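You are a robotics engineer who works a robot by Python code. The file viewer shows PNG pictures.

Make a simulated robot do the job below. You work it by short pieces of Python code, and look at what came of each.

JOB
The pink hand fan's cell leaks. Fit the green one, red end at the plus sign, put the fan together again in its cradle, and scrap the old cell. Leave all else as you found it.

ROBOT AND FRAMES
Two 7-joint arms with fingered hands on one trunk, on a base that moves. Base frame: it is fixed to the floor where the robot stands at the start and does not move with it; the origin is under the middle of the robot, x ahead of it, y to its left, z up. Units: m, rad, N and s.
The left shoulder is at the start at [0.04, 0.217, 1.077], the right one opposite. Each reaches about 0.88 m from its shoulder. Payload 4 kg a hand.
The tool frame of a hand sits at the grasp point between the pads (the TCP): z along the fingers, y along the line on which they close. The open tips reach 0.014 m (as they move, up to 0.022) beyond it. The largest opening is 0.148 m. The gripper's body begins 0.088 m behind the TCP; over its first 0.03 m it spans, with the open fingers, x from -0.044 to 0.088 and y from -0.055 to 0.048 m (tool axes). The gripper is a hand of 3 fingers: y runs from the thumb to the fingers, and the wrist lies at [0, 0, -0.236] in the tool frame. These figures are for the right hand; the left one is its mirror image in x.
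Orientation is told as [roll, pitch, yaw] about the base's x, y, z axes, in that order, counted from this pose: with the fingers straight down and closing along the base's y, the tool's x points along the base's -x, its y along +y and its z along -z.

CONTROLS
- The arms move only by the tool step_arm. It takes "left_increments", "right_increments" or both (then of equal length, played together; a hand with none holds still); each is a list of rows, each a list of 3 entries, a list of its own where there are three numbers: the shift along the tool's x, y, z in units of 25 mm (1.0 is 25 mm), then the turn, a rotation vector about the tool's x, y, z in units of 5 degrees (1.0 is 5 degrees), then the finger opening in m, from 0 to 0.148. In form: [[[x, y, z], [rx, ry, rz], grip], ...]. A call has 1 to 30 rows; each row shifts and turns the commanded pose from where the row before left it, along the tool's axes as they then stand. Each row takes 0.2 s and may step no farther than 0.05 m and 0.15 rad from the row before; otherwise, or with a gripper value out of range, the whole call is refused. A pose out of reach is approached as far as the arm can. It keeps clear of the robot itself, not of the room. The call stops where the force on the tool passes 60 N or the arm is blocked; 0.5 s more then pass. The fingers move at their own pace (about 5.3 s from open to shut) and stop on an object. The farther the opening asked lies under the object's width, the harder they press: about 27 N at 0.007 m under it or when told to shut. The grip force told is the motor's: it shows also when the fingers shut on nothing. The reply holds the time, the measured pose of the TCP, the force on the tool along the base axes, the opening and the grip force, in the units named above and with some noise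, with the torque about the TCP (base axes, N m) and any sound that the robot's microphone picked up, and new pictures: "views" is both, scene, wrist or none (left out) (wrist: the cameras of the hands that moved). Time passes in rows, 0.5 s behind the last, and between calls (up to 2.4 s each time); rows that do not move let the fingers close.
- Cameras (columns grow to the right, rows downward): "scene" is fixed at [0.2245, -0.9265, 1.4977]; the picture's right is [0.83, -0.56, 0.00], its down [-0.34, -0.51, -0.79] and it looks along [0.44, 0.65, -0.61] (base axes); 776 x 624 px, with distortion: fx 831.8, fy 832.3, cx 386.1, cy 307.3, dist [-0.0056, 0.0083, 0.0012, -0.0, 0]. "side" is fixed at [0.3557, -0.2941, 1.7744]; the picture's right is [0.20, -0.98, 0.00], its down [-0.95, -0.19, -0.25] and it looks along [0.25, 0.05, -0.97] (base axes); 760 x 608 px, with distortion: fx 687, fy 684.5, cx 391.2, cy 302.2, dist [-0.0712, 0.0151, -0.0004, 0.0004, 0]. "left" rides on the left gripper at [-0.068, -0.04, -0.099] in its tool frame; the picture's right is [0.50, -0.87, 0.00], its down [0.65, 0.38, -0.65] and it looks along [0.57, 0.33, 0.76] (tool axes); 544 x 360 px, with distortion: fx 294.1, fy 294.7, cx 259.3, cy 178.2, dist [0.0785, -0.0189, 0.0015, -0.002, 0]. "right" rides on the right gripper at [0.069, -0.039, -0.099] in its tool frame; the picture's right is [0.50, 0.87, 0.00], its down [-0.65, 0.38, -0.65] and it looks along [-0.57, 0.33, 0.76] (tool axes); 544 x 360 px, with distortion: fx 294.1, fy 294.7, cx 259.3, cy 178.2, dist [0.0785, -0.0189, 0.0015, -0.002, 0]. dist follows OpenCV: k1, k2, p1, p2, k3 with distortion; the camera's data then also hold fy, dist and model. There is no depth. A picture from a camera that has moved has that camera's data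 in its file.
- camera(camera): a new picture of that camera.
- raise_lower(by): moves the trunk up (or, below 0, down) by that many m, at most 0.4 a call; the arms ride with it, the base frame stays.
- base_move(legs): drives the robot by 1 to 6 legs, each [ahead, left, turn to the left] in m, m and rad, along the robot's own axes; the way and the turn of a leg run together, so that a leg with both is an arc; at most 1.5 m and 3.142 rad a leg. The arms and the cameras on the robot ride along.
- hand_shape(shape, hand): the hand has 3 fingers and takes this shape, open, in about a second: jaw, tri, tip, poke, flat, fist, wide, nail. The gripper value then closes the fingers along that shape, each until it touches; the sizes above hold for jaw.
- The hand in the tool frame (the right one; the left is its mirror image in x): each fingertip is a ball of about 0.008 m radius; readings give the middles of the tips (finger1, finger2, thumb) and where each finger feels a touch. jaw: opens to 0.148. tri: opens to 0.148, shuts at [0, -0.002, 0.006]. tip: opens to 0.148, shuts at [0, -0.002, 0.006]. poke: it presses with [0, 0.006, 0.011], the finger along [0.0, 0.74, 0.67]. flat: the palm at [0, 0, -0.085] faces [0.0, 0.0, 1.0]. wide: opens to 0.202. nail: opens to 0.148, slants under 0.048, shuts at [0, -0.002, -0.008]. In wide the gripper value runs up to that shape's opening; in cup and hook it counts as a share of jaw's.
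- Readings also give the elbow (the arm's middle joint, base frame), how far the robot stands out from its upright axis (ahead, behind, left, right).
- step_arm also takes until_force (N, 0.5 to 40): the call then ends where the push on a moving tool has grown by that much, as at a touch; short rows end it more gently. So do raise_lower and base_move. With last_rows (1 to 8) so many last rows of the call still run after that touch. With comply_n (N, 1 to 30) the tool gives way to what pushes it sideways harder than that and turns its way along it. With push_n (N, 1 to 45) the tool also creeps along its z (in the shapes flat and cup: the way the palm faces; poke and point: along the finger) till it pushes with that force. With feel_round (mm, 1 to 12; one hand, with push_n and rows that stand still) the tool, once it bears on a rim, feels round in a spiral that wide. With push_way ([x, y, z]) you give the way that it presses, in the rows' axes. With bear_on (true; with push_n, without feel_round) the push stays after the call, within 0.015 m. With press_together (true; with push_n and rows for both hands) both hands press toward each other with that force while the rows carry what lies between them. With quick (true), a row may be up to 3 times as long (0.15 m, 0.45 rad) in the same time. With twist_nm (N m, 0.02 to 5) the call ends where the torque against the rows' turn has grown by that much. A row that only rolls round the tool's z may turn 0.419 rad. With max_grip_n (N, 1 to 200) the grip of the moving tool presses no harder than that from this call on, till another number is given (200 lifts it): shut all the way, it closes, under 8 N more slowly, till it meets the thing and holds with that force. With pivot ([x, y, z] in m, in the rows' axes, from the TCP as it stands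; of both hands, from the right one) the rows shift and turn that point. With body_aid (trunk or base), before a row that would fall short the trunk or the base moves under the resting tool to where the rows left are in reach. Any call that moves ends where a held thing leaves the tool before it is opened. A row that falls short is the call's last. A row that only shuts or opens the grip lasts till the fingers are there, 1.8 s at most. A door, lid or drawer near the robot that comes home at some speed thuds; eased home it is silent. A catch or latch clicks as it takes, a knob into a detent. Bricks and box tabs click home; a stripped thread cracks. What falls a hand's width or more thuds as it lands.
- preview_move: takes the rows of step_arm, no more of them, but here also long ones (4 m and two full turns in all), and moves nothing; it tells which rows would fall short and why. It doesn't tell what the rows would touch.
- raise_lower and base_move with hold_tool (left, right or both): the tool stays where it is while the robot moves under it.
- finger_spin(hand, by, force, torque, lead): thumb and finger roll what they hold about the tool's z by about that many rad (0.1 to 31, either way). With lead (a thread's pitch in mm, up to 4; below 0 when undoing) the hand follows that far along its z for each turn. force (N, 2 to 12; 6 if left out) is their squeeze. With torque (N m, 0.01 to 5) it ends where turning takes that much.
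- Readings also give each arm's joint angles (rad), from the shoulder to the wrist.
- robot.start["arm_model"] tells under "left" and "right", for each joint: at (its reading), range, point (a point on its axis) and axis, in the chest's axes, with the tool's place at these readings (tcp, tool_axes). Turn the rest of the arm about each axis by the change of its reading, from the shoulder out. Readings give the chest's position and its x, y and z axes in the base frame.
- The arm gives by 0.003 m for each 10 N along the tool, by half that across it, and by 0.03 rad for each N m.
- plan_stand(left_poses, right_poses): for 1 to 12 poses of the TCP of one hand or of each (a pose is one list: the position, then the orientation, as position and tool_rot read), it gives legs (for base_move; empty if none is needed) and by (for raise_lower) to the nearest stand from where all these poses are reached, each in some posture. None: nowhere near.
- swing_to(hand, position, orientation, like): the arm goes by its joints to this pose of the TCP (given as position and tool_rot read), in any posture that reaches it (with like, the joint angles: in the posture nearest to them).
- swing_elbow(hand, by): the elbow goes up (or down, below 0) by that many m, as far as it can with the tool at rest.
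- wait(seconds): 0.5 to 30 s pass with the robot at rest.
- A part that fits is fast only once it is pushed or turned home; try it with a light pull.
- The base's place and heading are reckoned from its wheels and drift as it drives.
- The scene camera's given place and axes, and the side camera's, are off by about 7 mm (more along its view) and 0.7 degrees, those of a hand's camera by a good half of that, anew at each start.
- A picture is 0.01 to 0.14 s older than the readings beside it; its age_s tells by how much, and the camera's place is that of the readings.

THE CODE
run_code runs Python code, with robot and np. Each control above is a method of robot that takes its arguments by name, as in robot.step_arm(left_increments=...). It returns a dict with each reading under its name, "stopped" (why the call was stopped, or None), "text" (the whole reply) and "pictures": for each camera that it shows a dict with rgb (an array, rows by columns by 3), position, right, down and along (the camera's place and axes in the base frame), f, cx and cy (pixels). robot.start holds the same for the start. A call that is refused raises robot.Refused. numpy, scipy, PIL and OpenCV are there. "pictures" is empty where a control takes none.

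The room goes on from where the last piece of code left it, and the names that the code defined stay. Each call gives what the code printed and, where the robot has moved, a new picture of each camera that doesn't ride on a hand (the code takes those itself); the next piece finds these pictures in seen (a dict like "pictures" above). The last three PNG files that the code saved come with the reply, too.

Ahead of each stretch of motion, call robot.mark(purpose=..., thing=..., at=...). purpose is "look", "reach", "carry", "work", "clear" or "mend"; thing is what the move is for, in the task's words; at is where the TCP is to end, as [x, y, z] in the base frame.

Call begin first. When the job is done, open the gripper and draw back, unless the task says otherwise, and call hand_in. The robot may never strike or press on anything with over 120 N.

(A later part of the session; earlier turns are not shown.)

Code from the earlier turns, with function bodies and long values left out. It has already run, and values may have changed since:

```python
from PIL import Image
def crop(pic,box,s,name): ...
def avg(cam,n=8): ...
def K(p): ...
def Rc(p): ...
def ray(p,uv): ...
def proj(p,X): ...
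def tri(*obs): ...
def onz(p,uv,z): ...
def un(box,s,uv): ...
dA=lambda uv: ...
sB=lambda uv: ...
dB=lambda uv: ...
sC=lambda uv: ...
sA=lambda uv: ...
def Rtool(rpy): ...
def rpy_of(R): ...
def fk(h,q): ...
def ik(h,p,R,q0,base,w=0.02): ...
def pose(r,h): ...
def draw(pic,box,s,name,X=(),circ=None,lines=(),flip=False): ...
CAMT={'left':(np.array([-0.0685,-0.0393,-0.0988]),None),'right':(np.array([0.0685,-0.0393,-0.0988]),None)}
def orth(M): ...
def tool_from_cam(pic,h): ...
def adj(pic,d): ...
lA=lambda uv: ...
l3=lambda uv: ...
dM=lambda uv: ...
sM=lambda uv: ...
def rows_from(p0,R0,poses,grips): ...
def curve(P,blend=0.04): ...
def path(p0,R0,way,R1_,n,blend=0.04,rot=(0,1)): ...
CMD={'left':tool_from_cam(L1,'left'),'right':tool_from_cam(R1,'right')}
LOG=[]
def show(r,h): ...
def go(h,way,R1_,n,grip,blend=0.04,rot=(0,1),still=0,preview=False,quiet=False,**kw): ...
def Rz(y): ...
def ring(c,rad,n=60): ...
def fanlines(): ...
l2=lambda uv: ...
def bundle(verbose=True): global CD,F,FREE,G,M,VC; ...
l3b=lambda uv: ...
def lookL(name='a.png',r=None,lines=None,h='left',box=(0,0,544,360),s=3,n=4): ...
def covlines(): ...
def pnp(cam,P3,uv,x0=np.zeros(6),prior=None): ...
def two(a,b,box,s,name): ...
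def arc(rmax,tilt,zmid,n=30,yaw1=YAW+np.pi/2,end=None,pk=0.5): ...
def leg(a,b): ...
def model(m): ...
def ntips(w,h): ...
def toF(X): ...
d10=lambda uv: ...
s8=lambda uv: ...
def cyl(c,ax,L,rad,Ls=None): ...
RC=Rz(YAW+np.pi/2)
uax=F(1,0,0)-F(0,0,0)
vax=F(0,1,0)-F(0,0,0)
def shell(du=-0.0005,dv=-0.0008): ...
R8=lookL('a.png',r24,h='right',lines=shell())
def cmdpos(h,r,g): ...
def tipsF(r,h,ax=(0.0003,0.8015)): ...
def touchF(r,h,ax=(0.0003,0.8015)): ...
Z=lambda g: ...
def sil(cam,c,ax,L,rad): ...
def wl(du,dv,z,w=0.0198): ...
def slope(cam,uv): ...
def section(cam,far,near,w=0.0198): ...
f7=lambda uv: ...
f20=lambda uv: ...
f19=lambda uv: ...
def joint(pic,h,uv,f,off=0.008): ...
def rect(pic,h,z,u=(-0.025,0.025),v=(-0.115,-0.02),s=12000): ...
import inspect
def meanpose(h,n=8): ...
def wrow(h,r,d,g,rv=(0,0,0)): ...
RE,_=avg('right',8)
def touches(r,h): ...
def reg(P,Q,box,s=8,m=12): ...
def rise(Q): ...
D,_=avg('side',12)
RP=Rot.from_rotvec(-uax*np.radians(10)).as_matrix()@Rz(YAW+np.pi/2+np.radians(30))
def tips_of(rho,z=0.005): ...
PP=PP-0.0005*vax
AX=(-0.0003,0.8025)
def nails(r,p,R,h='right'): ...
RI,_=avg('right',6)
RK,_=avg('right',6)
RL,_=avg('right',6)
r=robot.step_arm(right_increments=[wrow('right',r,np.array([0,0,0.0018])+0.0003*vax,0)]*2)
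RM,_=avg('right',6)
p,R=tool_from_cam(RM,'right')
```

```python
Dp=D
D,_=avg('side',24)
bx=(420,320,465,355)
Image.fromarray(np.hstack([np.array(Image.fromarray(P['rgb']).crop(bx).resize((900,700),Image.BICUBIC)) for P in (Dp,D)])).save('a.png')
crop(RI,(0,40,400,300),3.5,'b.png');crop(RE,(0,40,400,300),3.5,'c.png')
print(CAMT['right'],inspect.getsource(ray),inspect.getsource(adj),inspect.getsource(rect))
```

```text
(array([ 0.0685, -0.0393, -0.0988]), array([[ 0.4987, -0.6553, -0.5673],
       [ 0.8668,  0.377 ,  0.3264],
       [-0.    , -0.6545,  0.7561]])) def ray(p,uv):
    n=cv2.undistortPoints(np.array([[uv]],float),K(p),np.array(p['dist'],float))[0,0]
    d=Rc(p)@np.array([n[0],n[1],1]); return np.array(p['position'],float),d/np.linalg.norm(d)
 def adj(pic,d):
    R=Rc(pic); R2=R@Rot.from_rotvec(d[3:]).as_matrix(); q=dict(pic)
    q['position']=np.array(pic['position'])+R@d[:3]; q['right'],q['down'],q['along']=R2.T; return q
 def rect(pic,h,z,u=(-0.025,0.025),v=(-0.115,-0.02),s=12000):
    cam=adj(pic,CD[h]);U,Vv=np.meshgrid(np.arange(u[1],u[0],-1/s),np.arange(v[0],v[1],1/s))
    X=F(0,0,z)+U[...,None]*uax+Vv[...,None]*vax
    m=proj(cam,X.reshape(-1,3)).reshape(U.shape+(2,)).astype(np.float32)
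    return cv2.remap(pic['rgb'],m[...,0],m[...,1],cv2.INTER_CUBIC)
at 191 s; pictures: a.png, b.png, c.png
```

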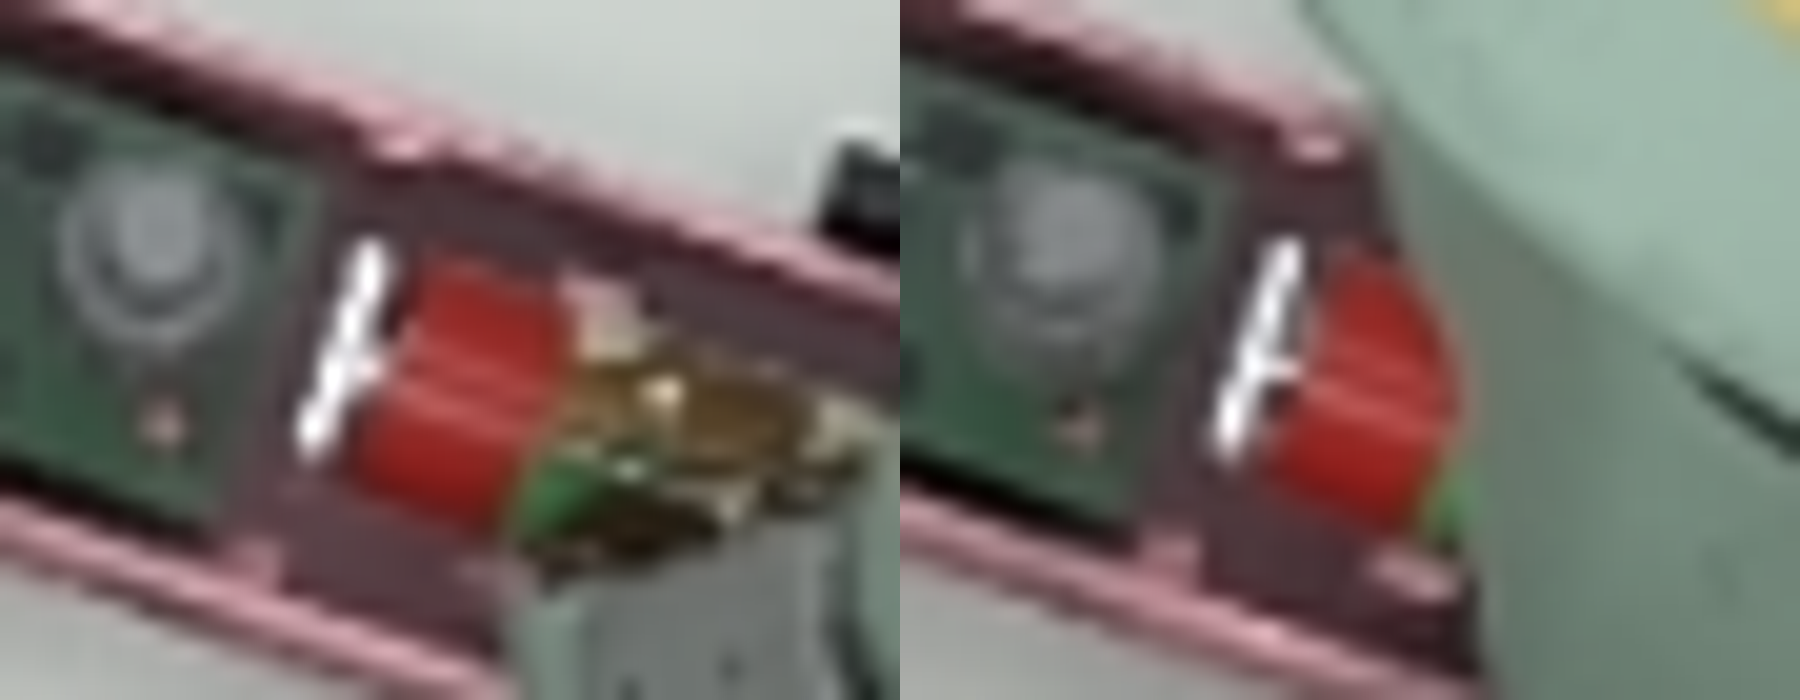

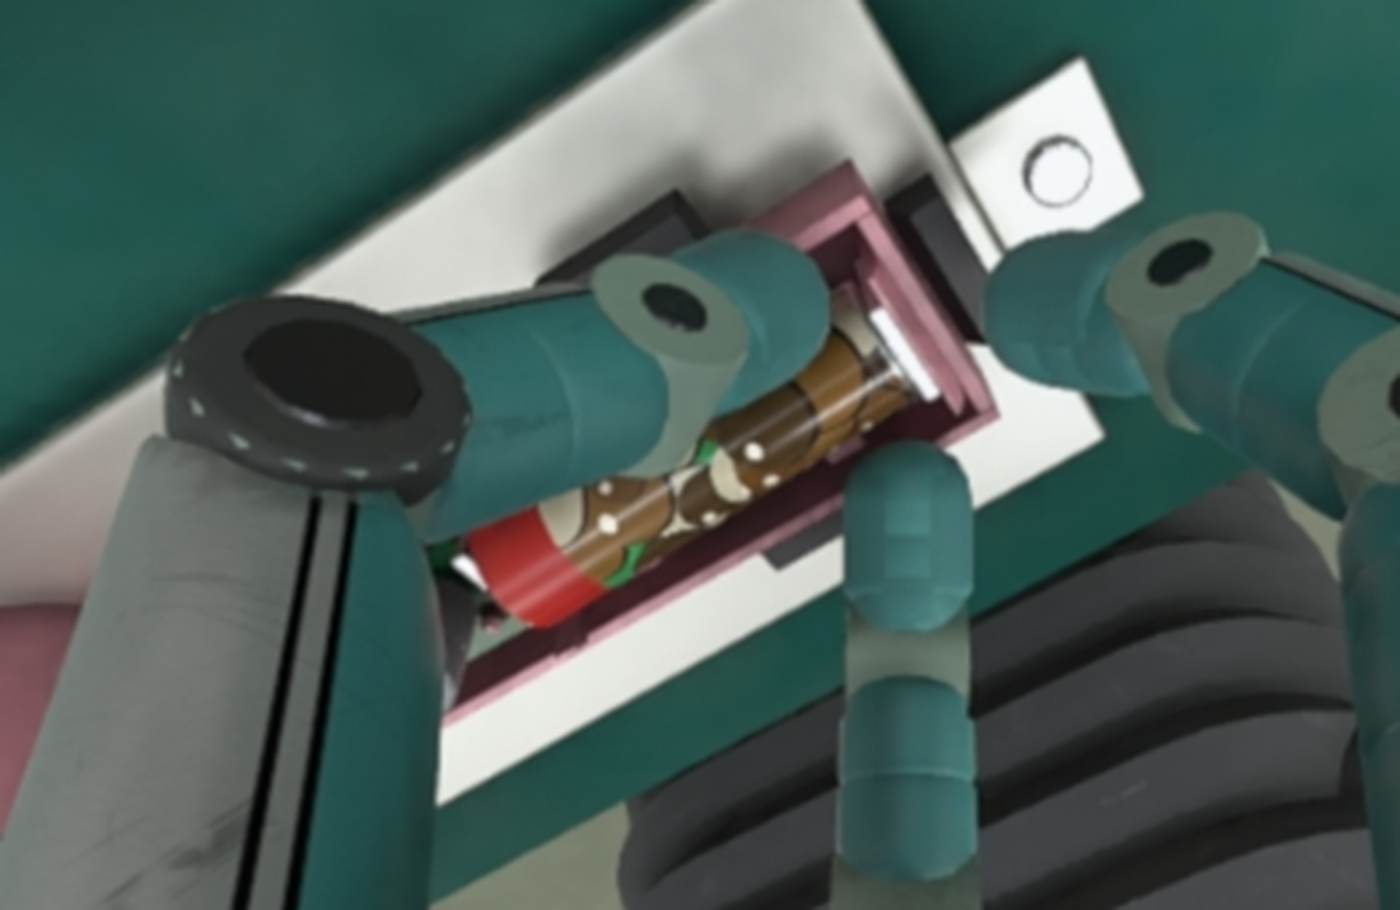

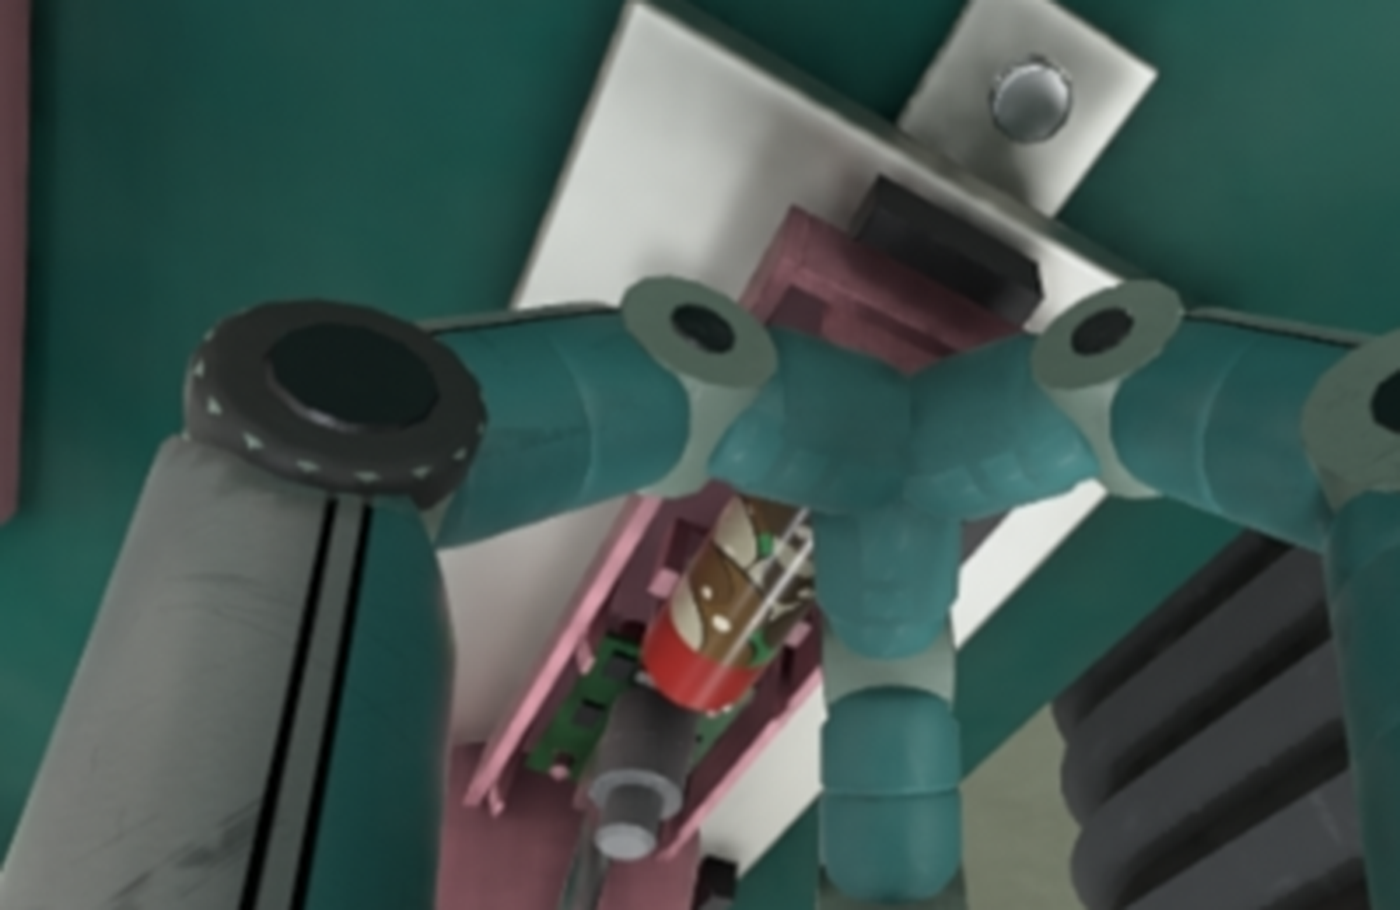

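```python
CMD['right']=(F(-0.0005,-0.102,0.8203),RP)
PN=F(-0.0103,-0.0672,0.802)
robot.mark(purpose='reach',thing='old cell',at=list(map(float,PN)))
r=go('right',[F(-0.001,-0.100,0.830),PN+[0,0,0.027]],RC,7,[0.03]*2+[0.05]*5,blend=0.006,rot=(0.1,1))
if not r['stopped']:
    r=robot.hand_shape(shape='nail',hand='right');LOG.append(r);show(r,'right');print(r['left_contact_force'])
RN,_=avg('right',12);p,R=tool_from_cam(RN,'right');print(toF(p),toF(pose(r,'right')[0]))
Q=adj(RN,CD['right']);Q['rgb']=np.clip((RN['rgb']/255.)**0.75*255,0,255).astype(np.uint8)
draw(Q,(170,0,350,200),7,'a.png',(),None,shell(0,0)[:1]+cyl(F(0,-0.0685,0.801),vax,0.063,0.009))
Image.fromarray(np.hstack([np.array(Image.fromarray(P['rgb']).crop((170,0,350,200)).resize((900,1000),Image.LANCZOS)) for P in (R8,RN)])).save('b.png')
```

```text
time: 193.3
right_position: [0.5411, -0.3442, 0.8266]
right_tool_rot: [-0.004, 0.0, 1.417]
right_contact_force: [0.3, 0.8, 0.7]
right_moment: [0.0, -0.01, -0.01]
right_grip_width: 0.0512
right_grasp_force: 0.1
right_shape: jaw
right_fingertips: [[0.0295, 0.0168, 0.0057], [-0.028, 0.0165, 0.0064], [-0.0005, -0.0336, 0.0059]]
right_joint angles: [1.574, 0.398, -1.616, 2.065, -2.183, 1.855, 1.061]
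right_elbow: [0.4854, -0.6198, 1.0772]
right joints allow a turn about the tool's z of: [2.443, -4.189]
robot x, y, heading: [0.1585, -0.226, -0.175]
chest position: [0.1627, -0.2273, 1.076]
stopped: None | cmd [ 0.5406 -0.3435  0.829 ] [0.     0.     1.4221]
time: 194.6
right_position: [0.5412, -0.3443, 0.8268]
right_tool_rot: [-0.004, 0.0, 1.417]
right_contact_force: [-0.2, -0.2, 0.5]
right_moment: [0.02, 0.0, 0.0]
right_grip_width: 0.1407
right_grasp_force: 0.0
right_shape: nail
right_fingertips: [[0.0708, 0.0412, 0.0057], [-0.0695, 0.0413, 0.0057], [0.0004, -0.081, 0.0055]]
right_joint angles: [1.576, 0.396, -1.616, 2.065, -2.182, 1.855, 1.061]
right_elbow: [0.4854, -0.6198, 1.0772]
robot x, y, heading: [0.1585, -0.226, -0.175]
chest position: [0.163, -0.2278, 1.0759]
stopped: None | cmd [ 0.5406 -0.3435  0.829 ] [0.     0.     1.4221]
[0.8, 1.0, 16.0]
[-0.0095 -0.0689  0.8291] [-0.0096 -0.0679  0.8268]
at 195 s; pictures: scene, side, a.png, b.png
```

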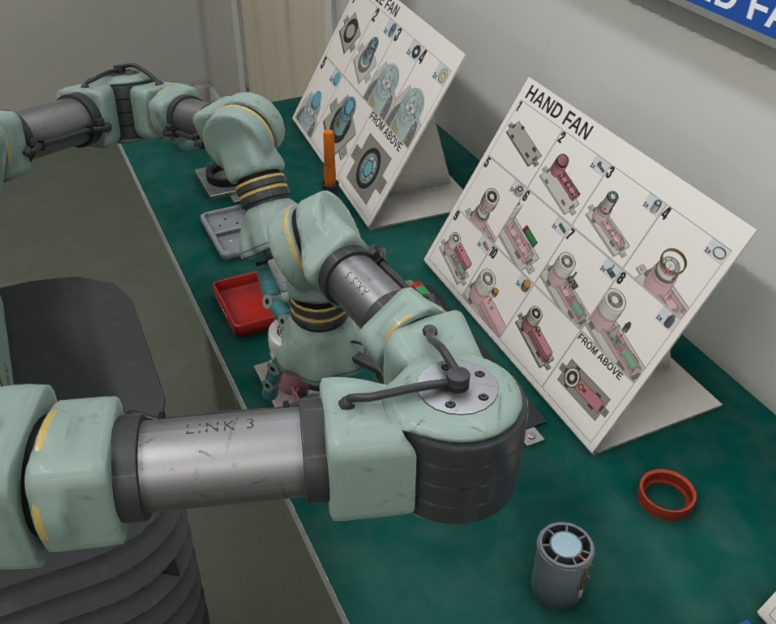

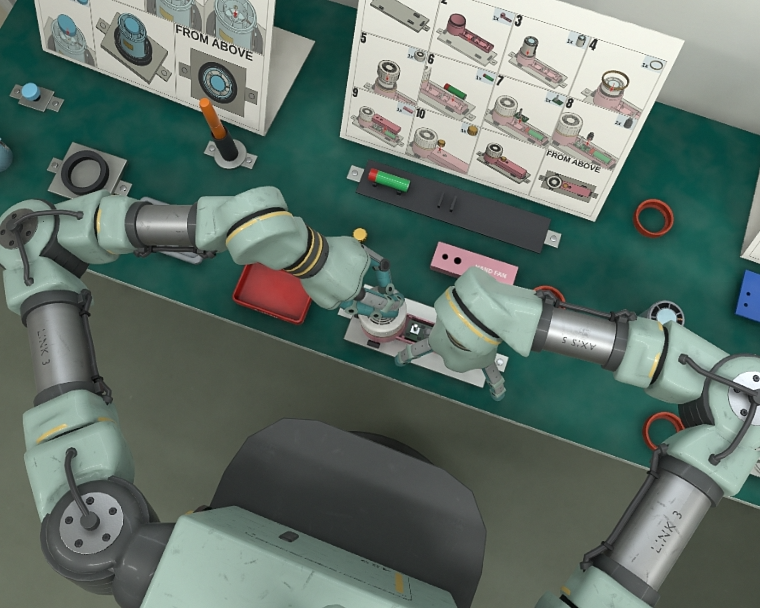

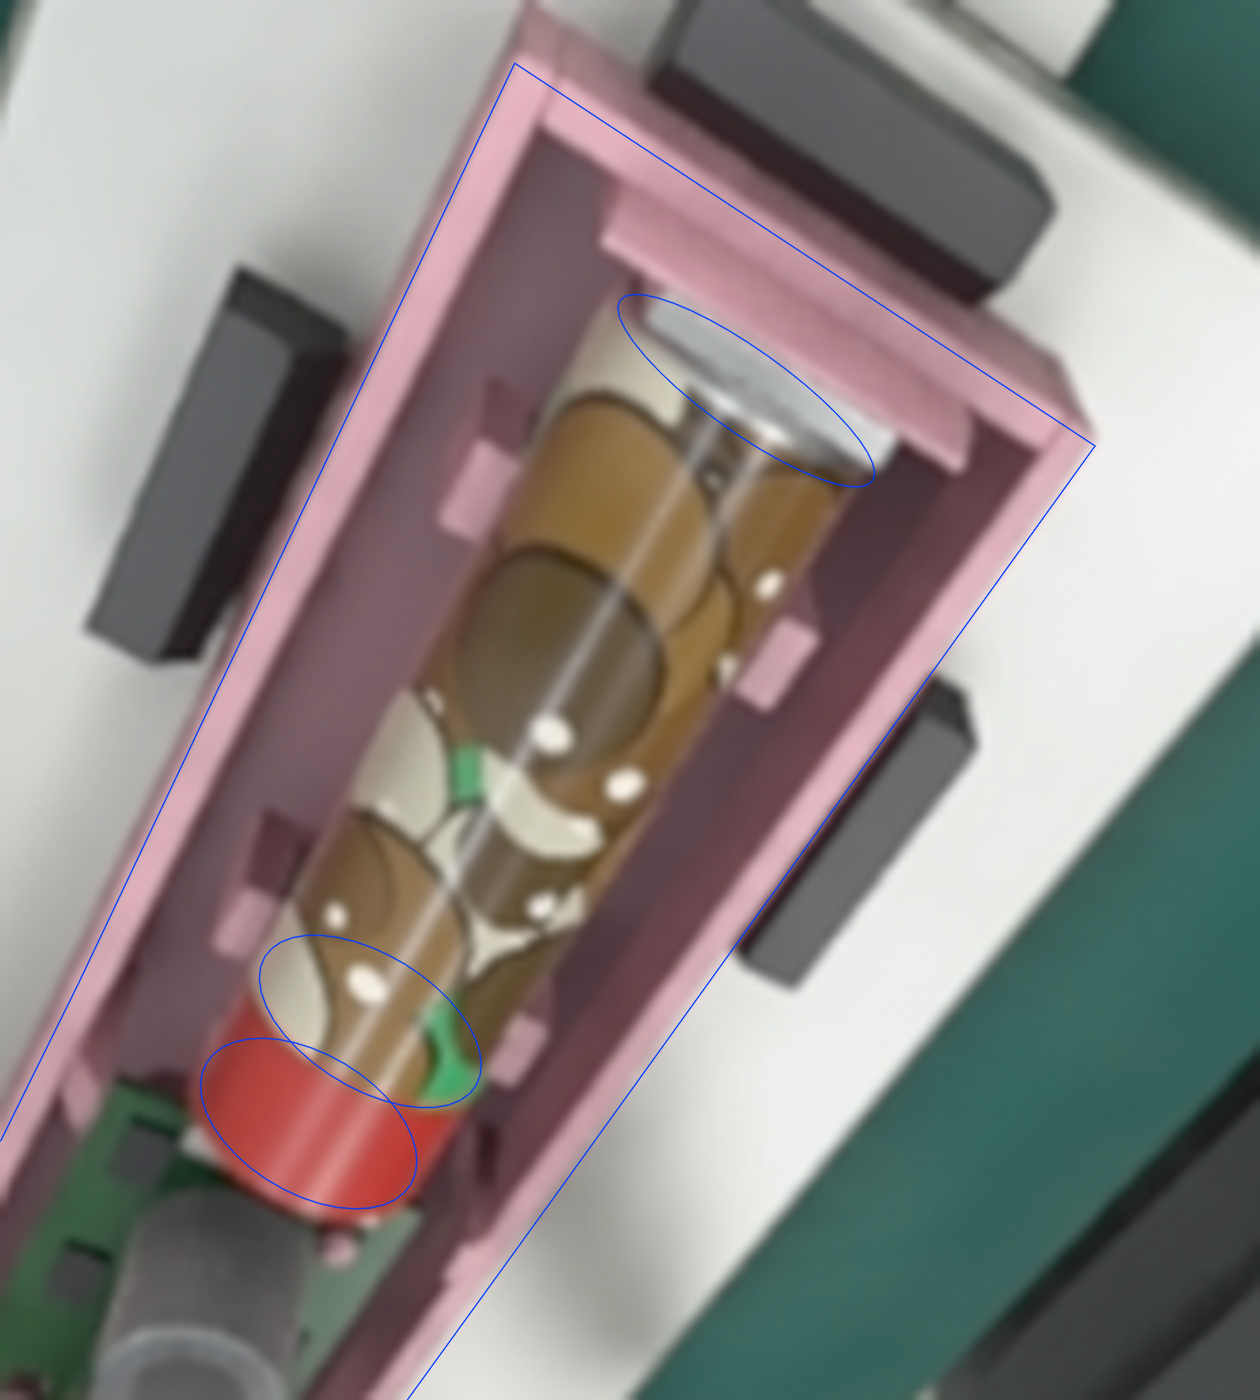

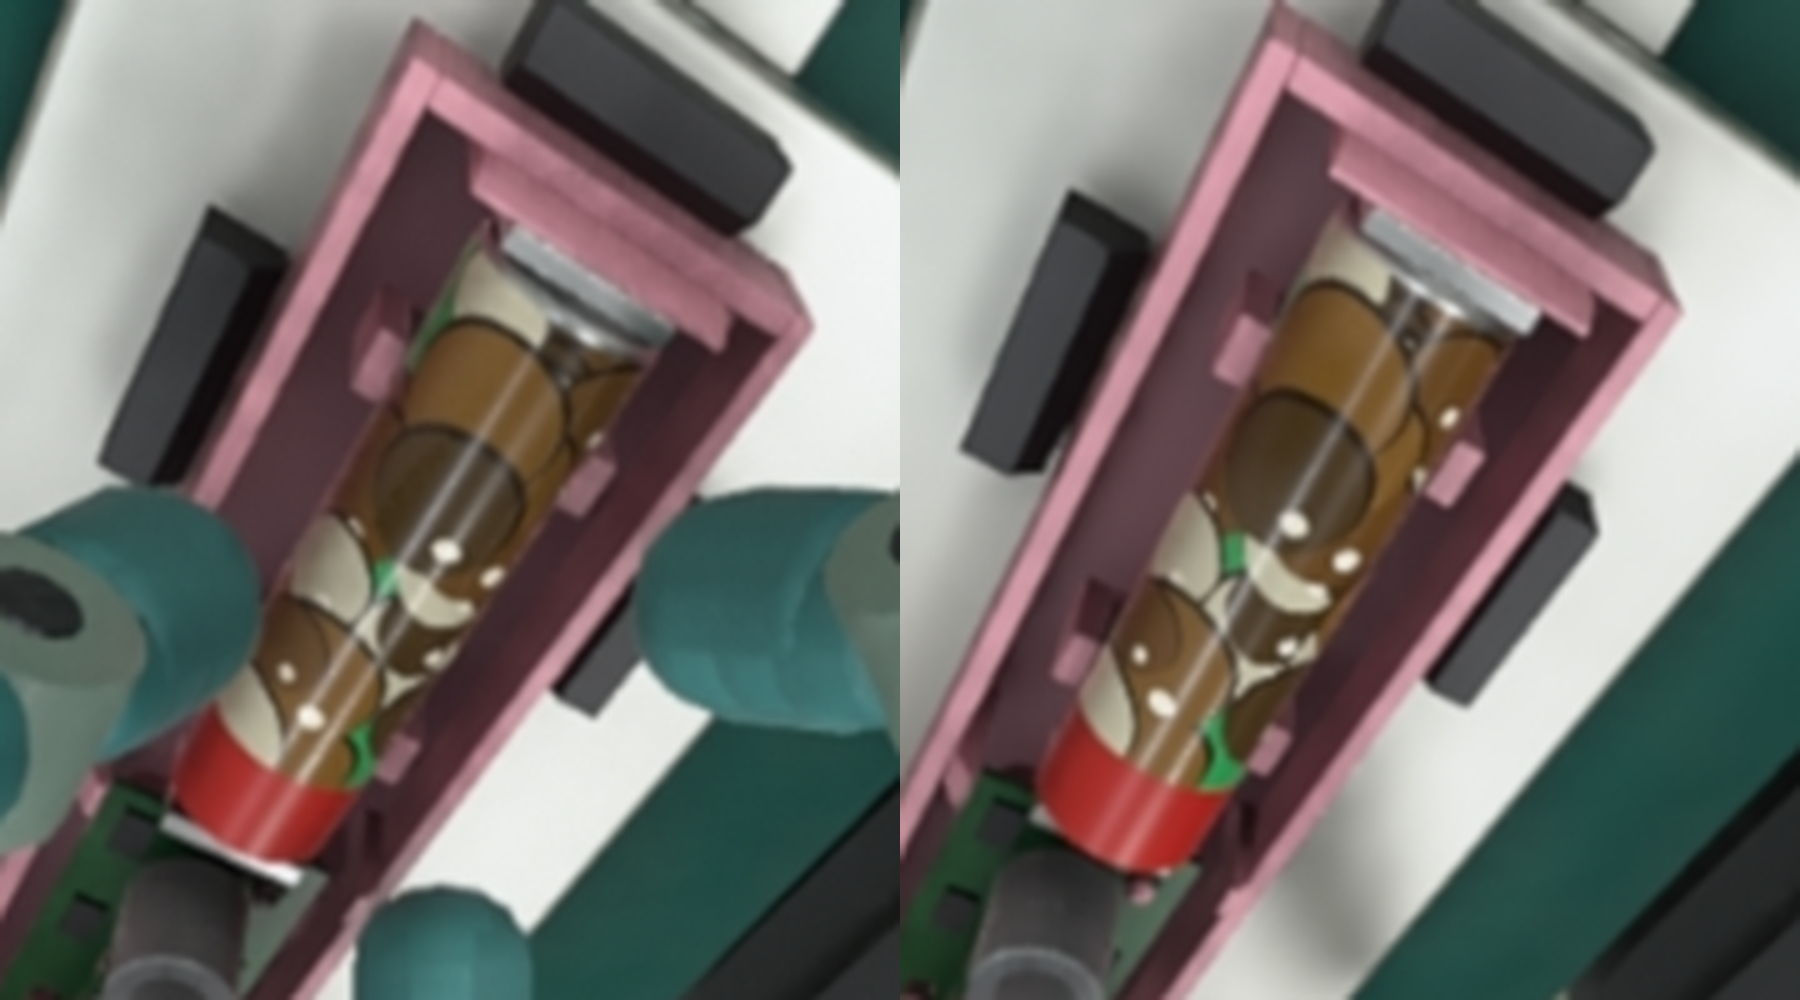

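```python
p0,R0_=CMD['right']
zs=list(np.linspace(0.829,0.821,18)[1:])+[0.819,0.816,0.811,0.806,0.8035]
ps=[(np.r_[PN[:2],z],RC) for z in zs]
r=robot.step_arm(right_increments=rows_from(p0,R0_,ps,[0.035]*len(ps)));LOG.append(r);CMD['right']=ps[-1] if not r['stopped'] else pose(r,'right')
show(r,'right');AX=(0.0003,0.8025);tipsF(r,'right',AX);touchF(r,'right',AX);print(r['left_contact_force'])
def nails(r,p,R,h='right'):
    out=[];g=[(-.003,.0042,.0072),(.0022,.0042,.009)] if r[h+'_shape']=='jaw' else [(-.001,.0042,.0073),(.0046,.0042,.0073)]
    g=g+[(a,-b,c) for a,b,c in g[::-1]]
    for t in np.array(r[h+'_fingertips']):
        i=-t*[1,1,0];i/=np.linalg.norm(i);l=np.cross([0,0,1],i);z=np.array([0,0,1.])
        out.append(p+np.array([t+a*i+b*l+c*z for a,b,c in g])@R.T)
    return out
RO,_=avg('right',6);p,R=tool_from_cam(RO,'right');print(toF(p),toF(pose(r,'right')[0]),toF(CMD['right'][0]))
draw(adj(RO,CD['right']),(150,20,370,260),5.5,'a.png',p+np.array(r['right_fingertips'])@R.T,0.0052,shell(0,0)[:1]+nails(r,p,R))
print([np.round(1000*np.array([toF(x) for x in n[1:3]]),1) for n in nails(r,CMD['right'][0],RC)])
```

```text
time: 201.7
right_position: [0.541, -0.3461, 0.8029]
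right_tool_rot: [-0.004, 0.0, 1.417]
right_contact_force: [-0.1, -0.5, 0.3]
right_moment: [0.0, -0.02, 0.02]
right_grip_width: 0.0349
right_grasp_force: 0.0
right_shape: nail
right_fingertips: [[0.0216, 0.0127, -0.0081], [-0.0213, 0.0119, -0.0078], [0.0003, -0.0253, -0.0074]]
right_joint angles: [1.531, 0.393, -1.646, 2.054, -2.225, 1.822, 1.072]
right_elbow: [0.4871, -0.6163, 1.06]
right joints allow a turn about the tool's z of: [2.443, -4.189]
robot x, y, heading: [0.1585, -0.226, -0.175]
chest position: [0.1626, -0.2273, 1.0759]
stopped: None | cmd [ 0.5406 -0.3435  0.8035] [0.     0.     1.4221]
tip u,v,dz mm [-22.7 -91.3   8.4] angle 20 dist 24.2
tip u,v,dz mm [-21.7 -48.4   8.2] angle 21 dist 23.2
tip u,v,dz mm [ 15.4 -70.2   7.9] angle 27 dist 17.3
[1.2, 2.9, 18.6]
[-0.0088 -0.0679  0.8037] [-0.0096 -0.0698  0.8029] [-0.0103 -0.0672  0.8035]
[array([[-17. , -87. , 804.3],
       [-24.3, -82.7, 804.3]]), array([[-23.6, -52. , 804. ],
       [-16.3, -47.9, 804. ]]), array([[ 10.5, -63.2, 803.6],
       [ 10.4, -71.6, 803.6]])]
at 202 s; pictures: scene, side, a.png
```

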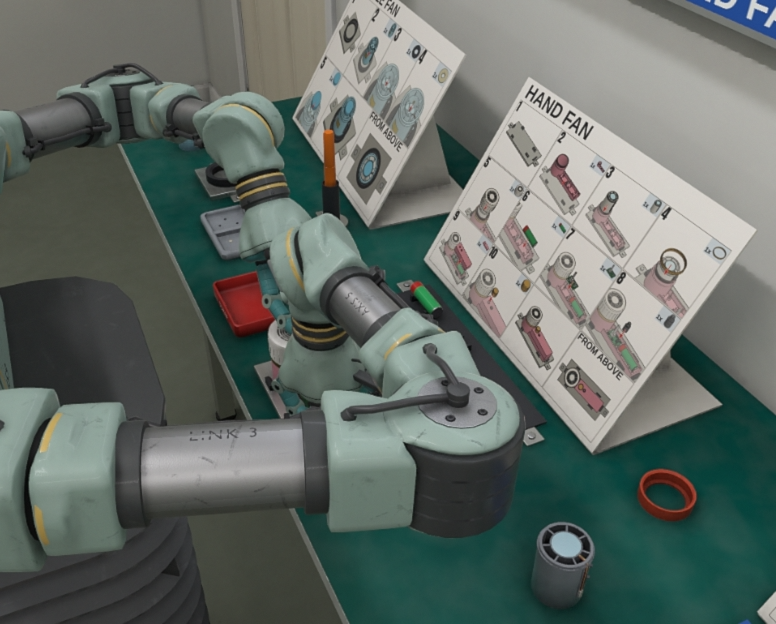

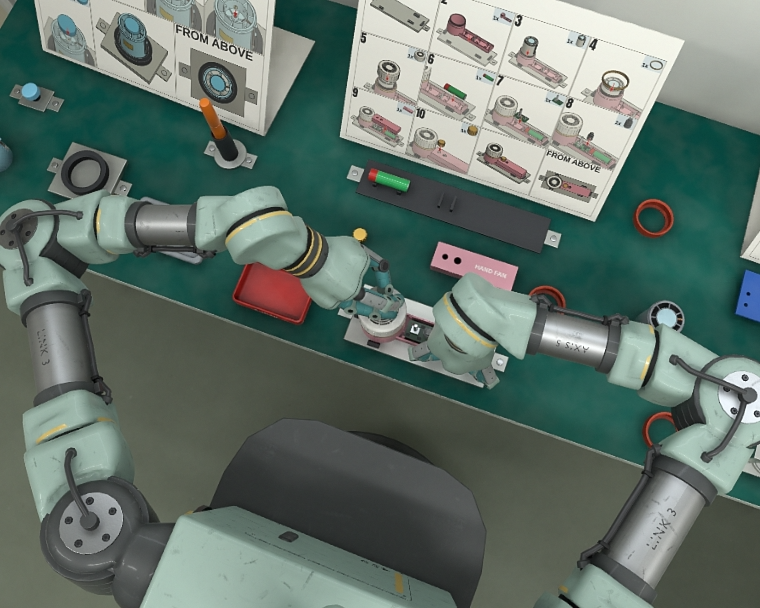

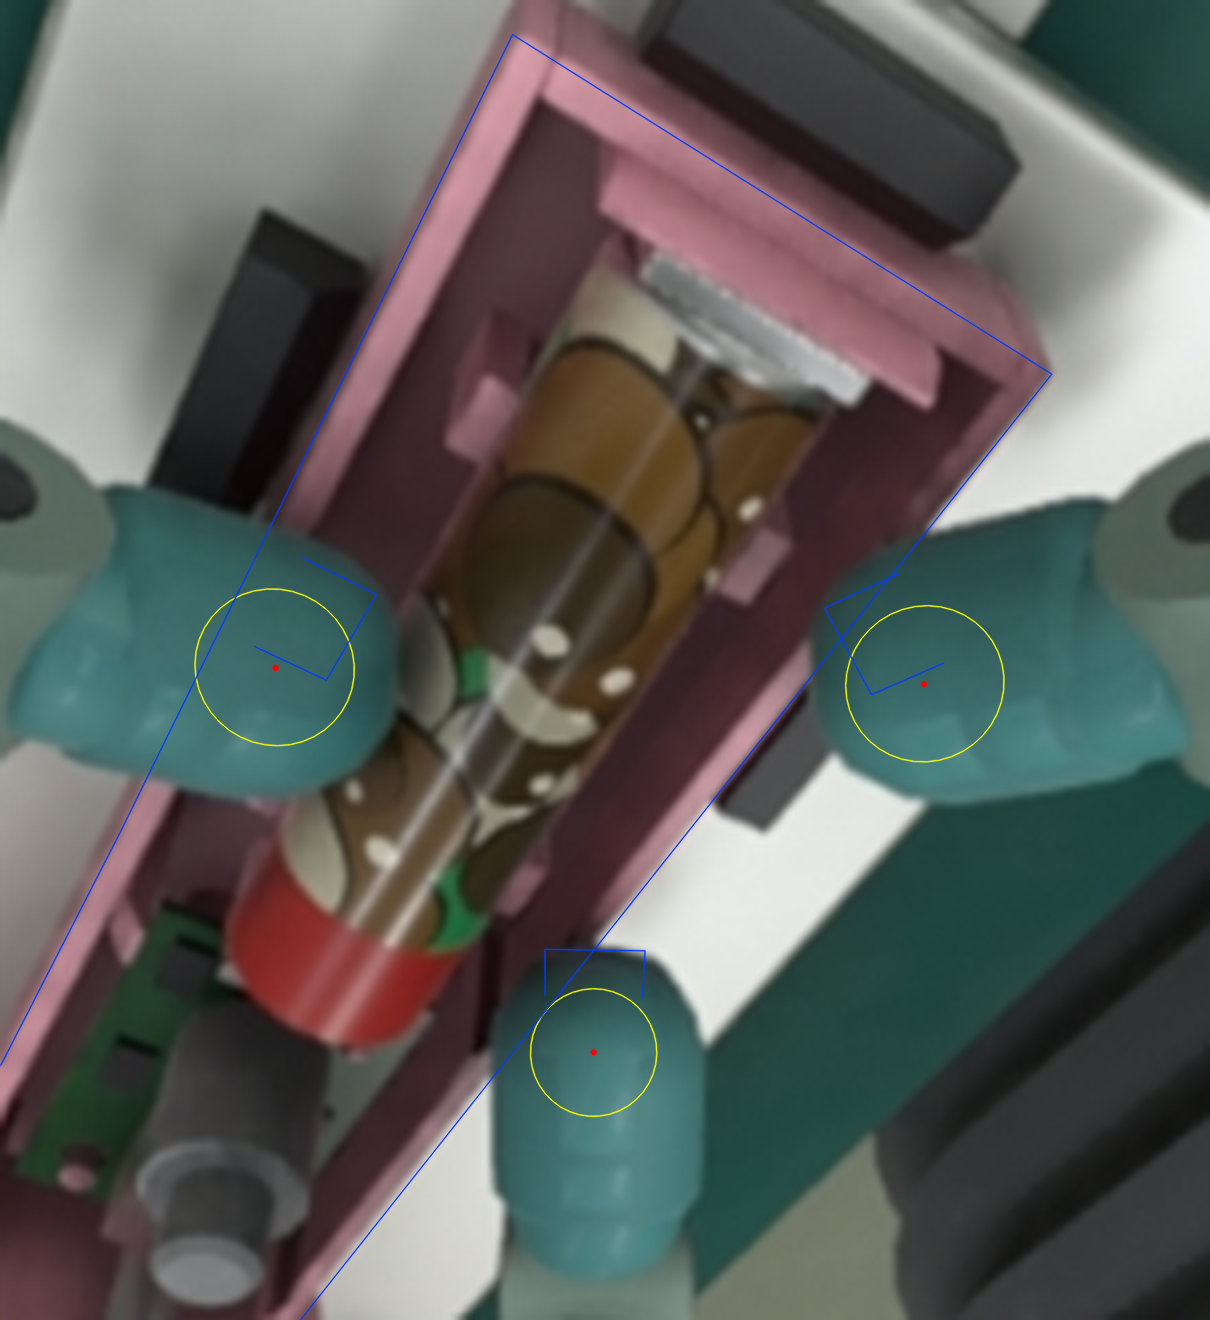

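```python
r=robot.step_arm(right_increments=[wrow('right',r,0.0012*vax,0.035),Z(0.035)]+[Z(0)]*4,push_n=4.5,max_grip_n=6);LOG.append(r)
show(r,'right');tipsF(r,'right',AX);touchF(r,'right',AX);print(r['left_contact_force'])
def chk(r,name='a.png',g=0.0):
    P,_=avg('right',6);p,R=tool_from_cam(P,'right');print('cam',toF(p),'read',toF(pose(r,'right')[0]),'cmd',toF(cmdpos('right',r,g)))
    draw(adj(P,CD['right']),(150,20,370,260),5.5,name,p+np.array(r['right_fingertips'])@R.T,0.0052,shell(0,0)[:1]+nails(r,p,R));return P
RQ=chk(r)
```

```text
time: 205.5
right_position: [0.5425, -0.3414, 0.8013]
right_tool_rot: [-0.008, -0.003, 1.419]
right_contact_force: [-0.3, 1.9, 3.9]
right_mean force: [0.02, 1.47, 3.94]
right_moment: [-0.02, -0.03, 0.0]
right_grip_width: 0.0139
right_grasp_force: 6.1
right_shape: nail
right_fingertips: [[0.0071, 0.0063, -0.0091], [-0.0069, 0.0063, -0.0082], [0.0002, -0.0233, -0.0078]]
right_touch: [[0.0043, 0.0004, -0.0034], [-0.0043, 0.0023, -0.0021], [-0.0001, -0.0177, -0.0036]]
right_joint angles: [1.525, 0.387, -1.649, 2.051, -2.232, 1.819, 1.075]
right_elbow: [0.4853, -0.6152, 1.0617]
right joints allow a turn about the tool's z of: [2.443, -4.189]
robot x, y, heading: [0.1585, -0.226, -0.175]
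chest position: [0.1624, -0.2272, 1.076]
stopped: None | cmd [ 0.5406 -0.3435  0.8035] [0.     0.     1.4221]
tip u,v,dz mm [-15.5 -72.    7.8] angle 27 dist 17.3
tip u,v,dz mm [-15.4 -58.    7. ] angle 24 dist 16.9
tip u,v,dz mm [ 14.2 -65.2   6.8] angle 26 dist 15.7
  touch [ -9.5 -69.2   2.2]
  touch [-11.4 -60.6   0.9]
  touch [  8.6 -64.9   2.5]
[0.0, 1.5, 20.4]
cam [-0.0097 -0.0645  0.8004] read [-0.0088 -0.0649  0.8013] cmd [-0.0099 -0.0656  0.7989]
at 205 s; pictures: scene, side, a.png
```

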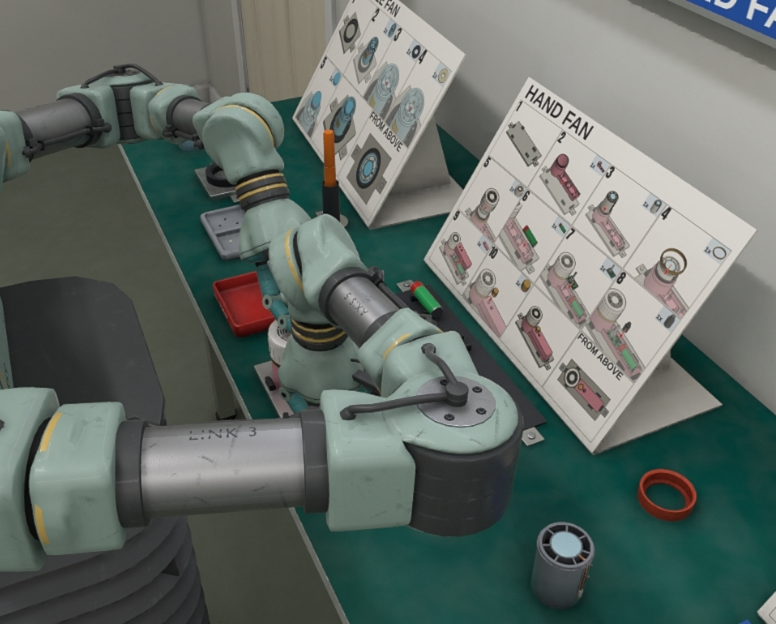

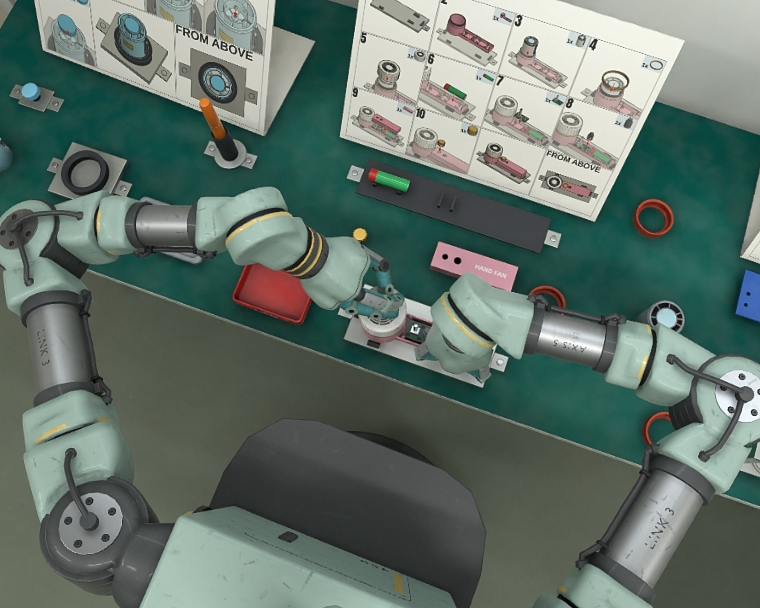

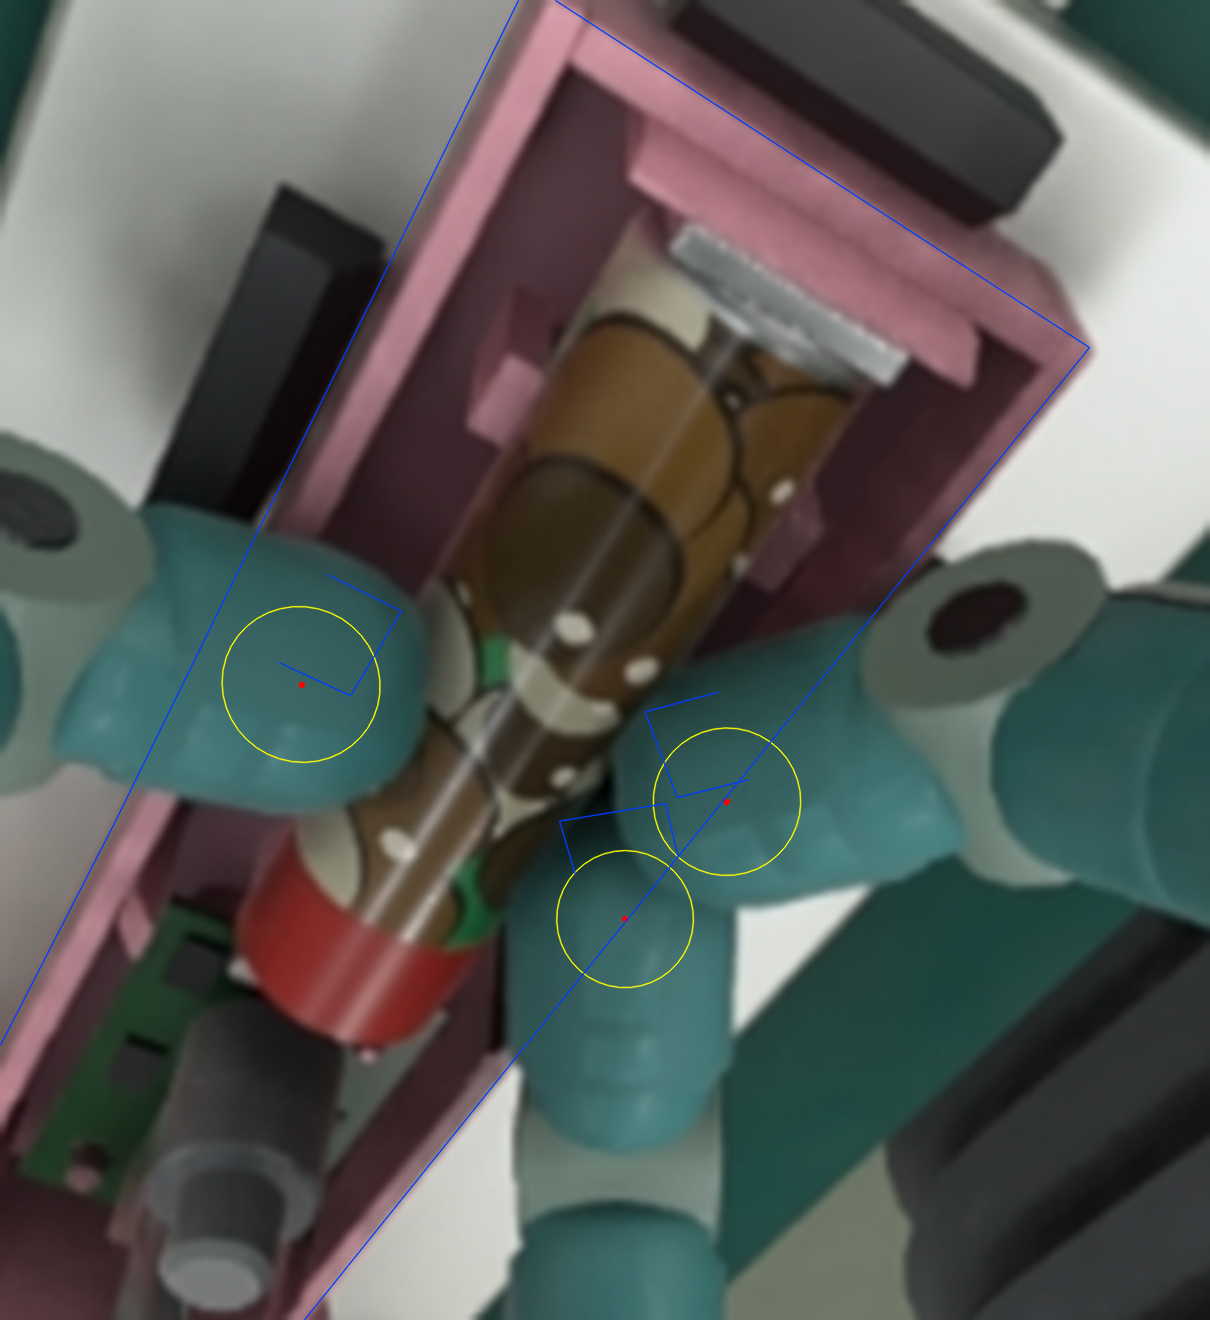

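```python
robot.mark(purpose='work',thing='old cell',at=list(map(float,F(-0.0095,-0.065,0.822))))
r=robot.step_arm(right_increments=[Z(0)]*2+[wrow('right',r,(0,0,d),0) for d in (0.001,0.003,0.004,0.004)],max_grip_n=27);LOG.append(r)
show(r,'right');tipsF(r,'right',AX);touchF(r,'right',AX);print(r['left_contact_force'])
RR=chk(r)
```

```text
time: 207.3
right_position: [0.5414, -0.3422, 0.8102]
right_tool_rot: [-0.002, -0.002, 1.42]
right_contact_force: [0.5, 2.9, -0.3]
right_moment: [0.02, -0.03, 0.07]
right_grip_width: 0.0103
right_grasp_force: 27.0
right_shape: nail
right_fingertips: [[0.0059, 0.0057, -0.0092], [-0.0049, 0.0058, -0.0084], [0.0, -0.0232, -0.0072]]
right_touch: [[0.0023, 0.003, -0.0039], [-0.0016, 0.0028, -0.0037], [0.0014, -0.0178, -0.0016]]
right_joint angles: [1.543, 0.389, -1.635, 2.051, -2.21, 1.831, 1.063]
right_elbow: [0.4855, -0.613, 1.0649]
right joints allow a turn about the tool's z of: [2.443, -4.189]
robot x, y, heading: [0.1585, -0.226, -0.175]
chest position: [0.163, -0.2273, 1.0759]
heard: pop
stopped: None | cmd [ 0.5406 -0.3435  0.8035] [0.     0.     1.4221]
tip u,v,dz mm [-15.8 -71.7  16.9] angle 47 dist 23.1
tip u,v,dz mm [-15.8 -60.9  16.1] angle 45 dist 22.6
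tip u,v,dz mm [ 13.2 -65.9  14.9] angle 49 dist 19.9
  touch [-13.  -68.1  11.6]
  touch [-12.8 -64.2  11.4]
  touch [  7.8 -67.3   9.3]
[0.2, 1.1, 18.4]
cam [-0.0089 -0.0658  0.8118] read [-0.0097 -0.0658  0.8102] cmd [-0.0103 -0.0658  0.8111]
at 207 s; pictures: scene, side, a.png
```

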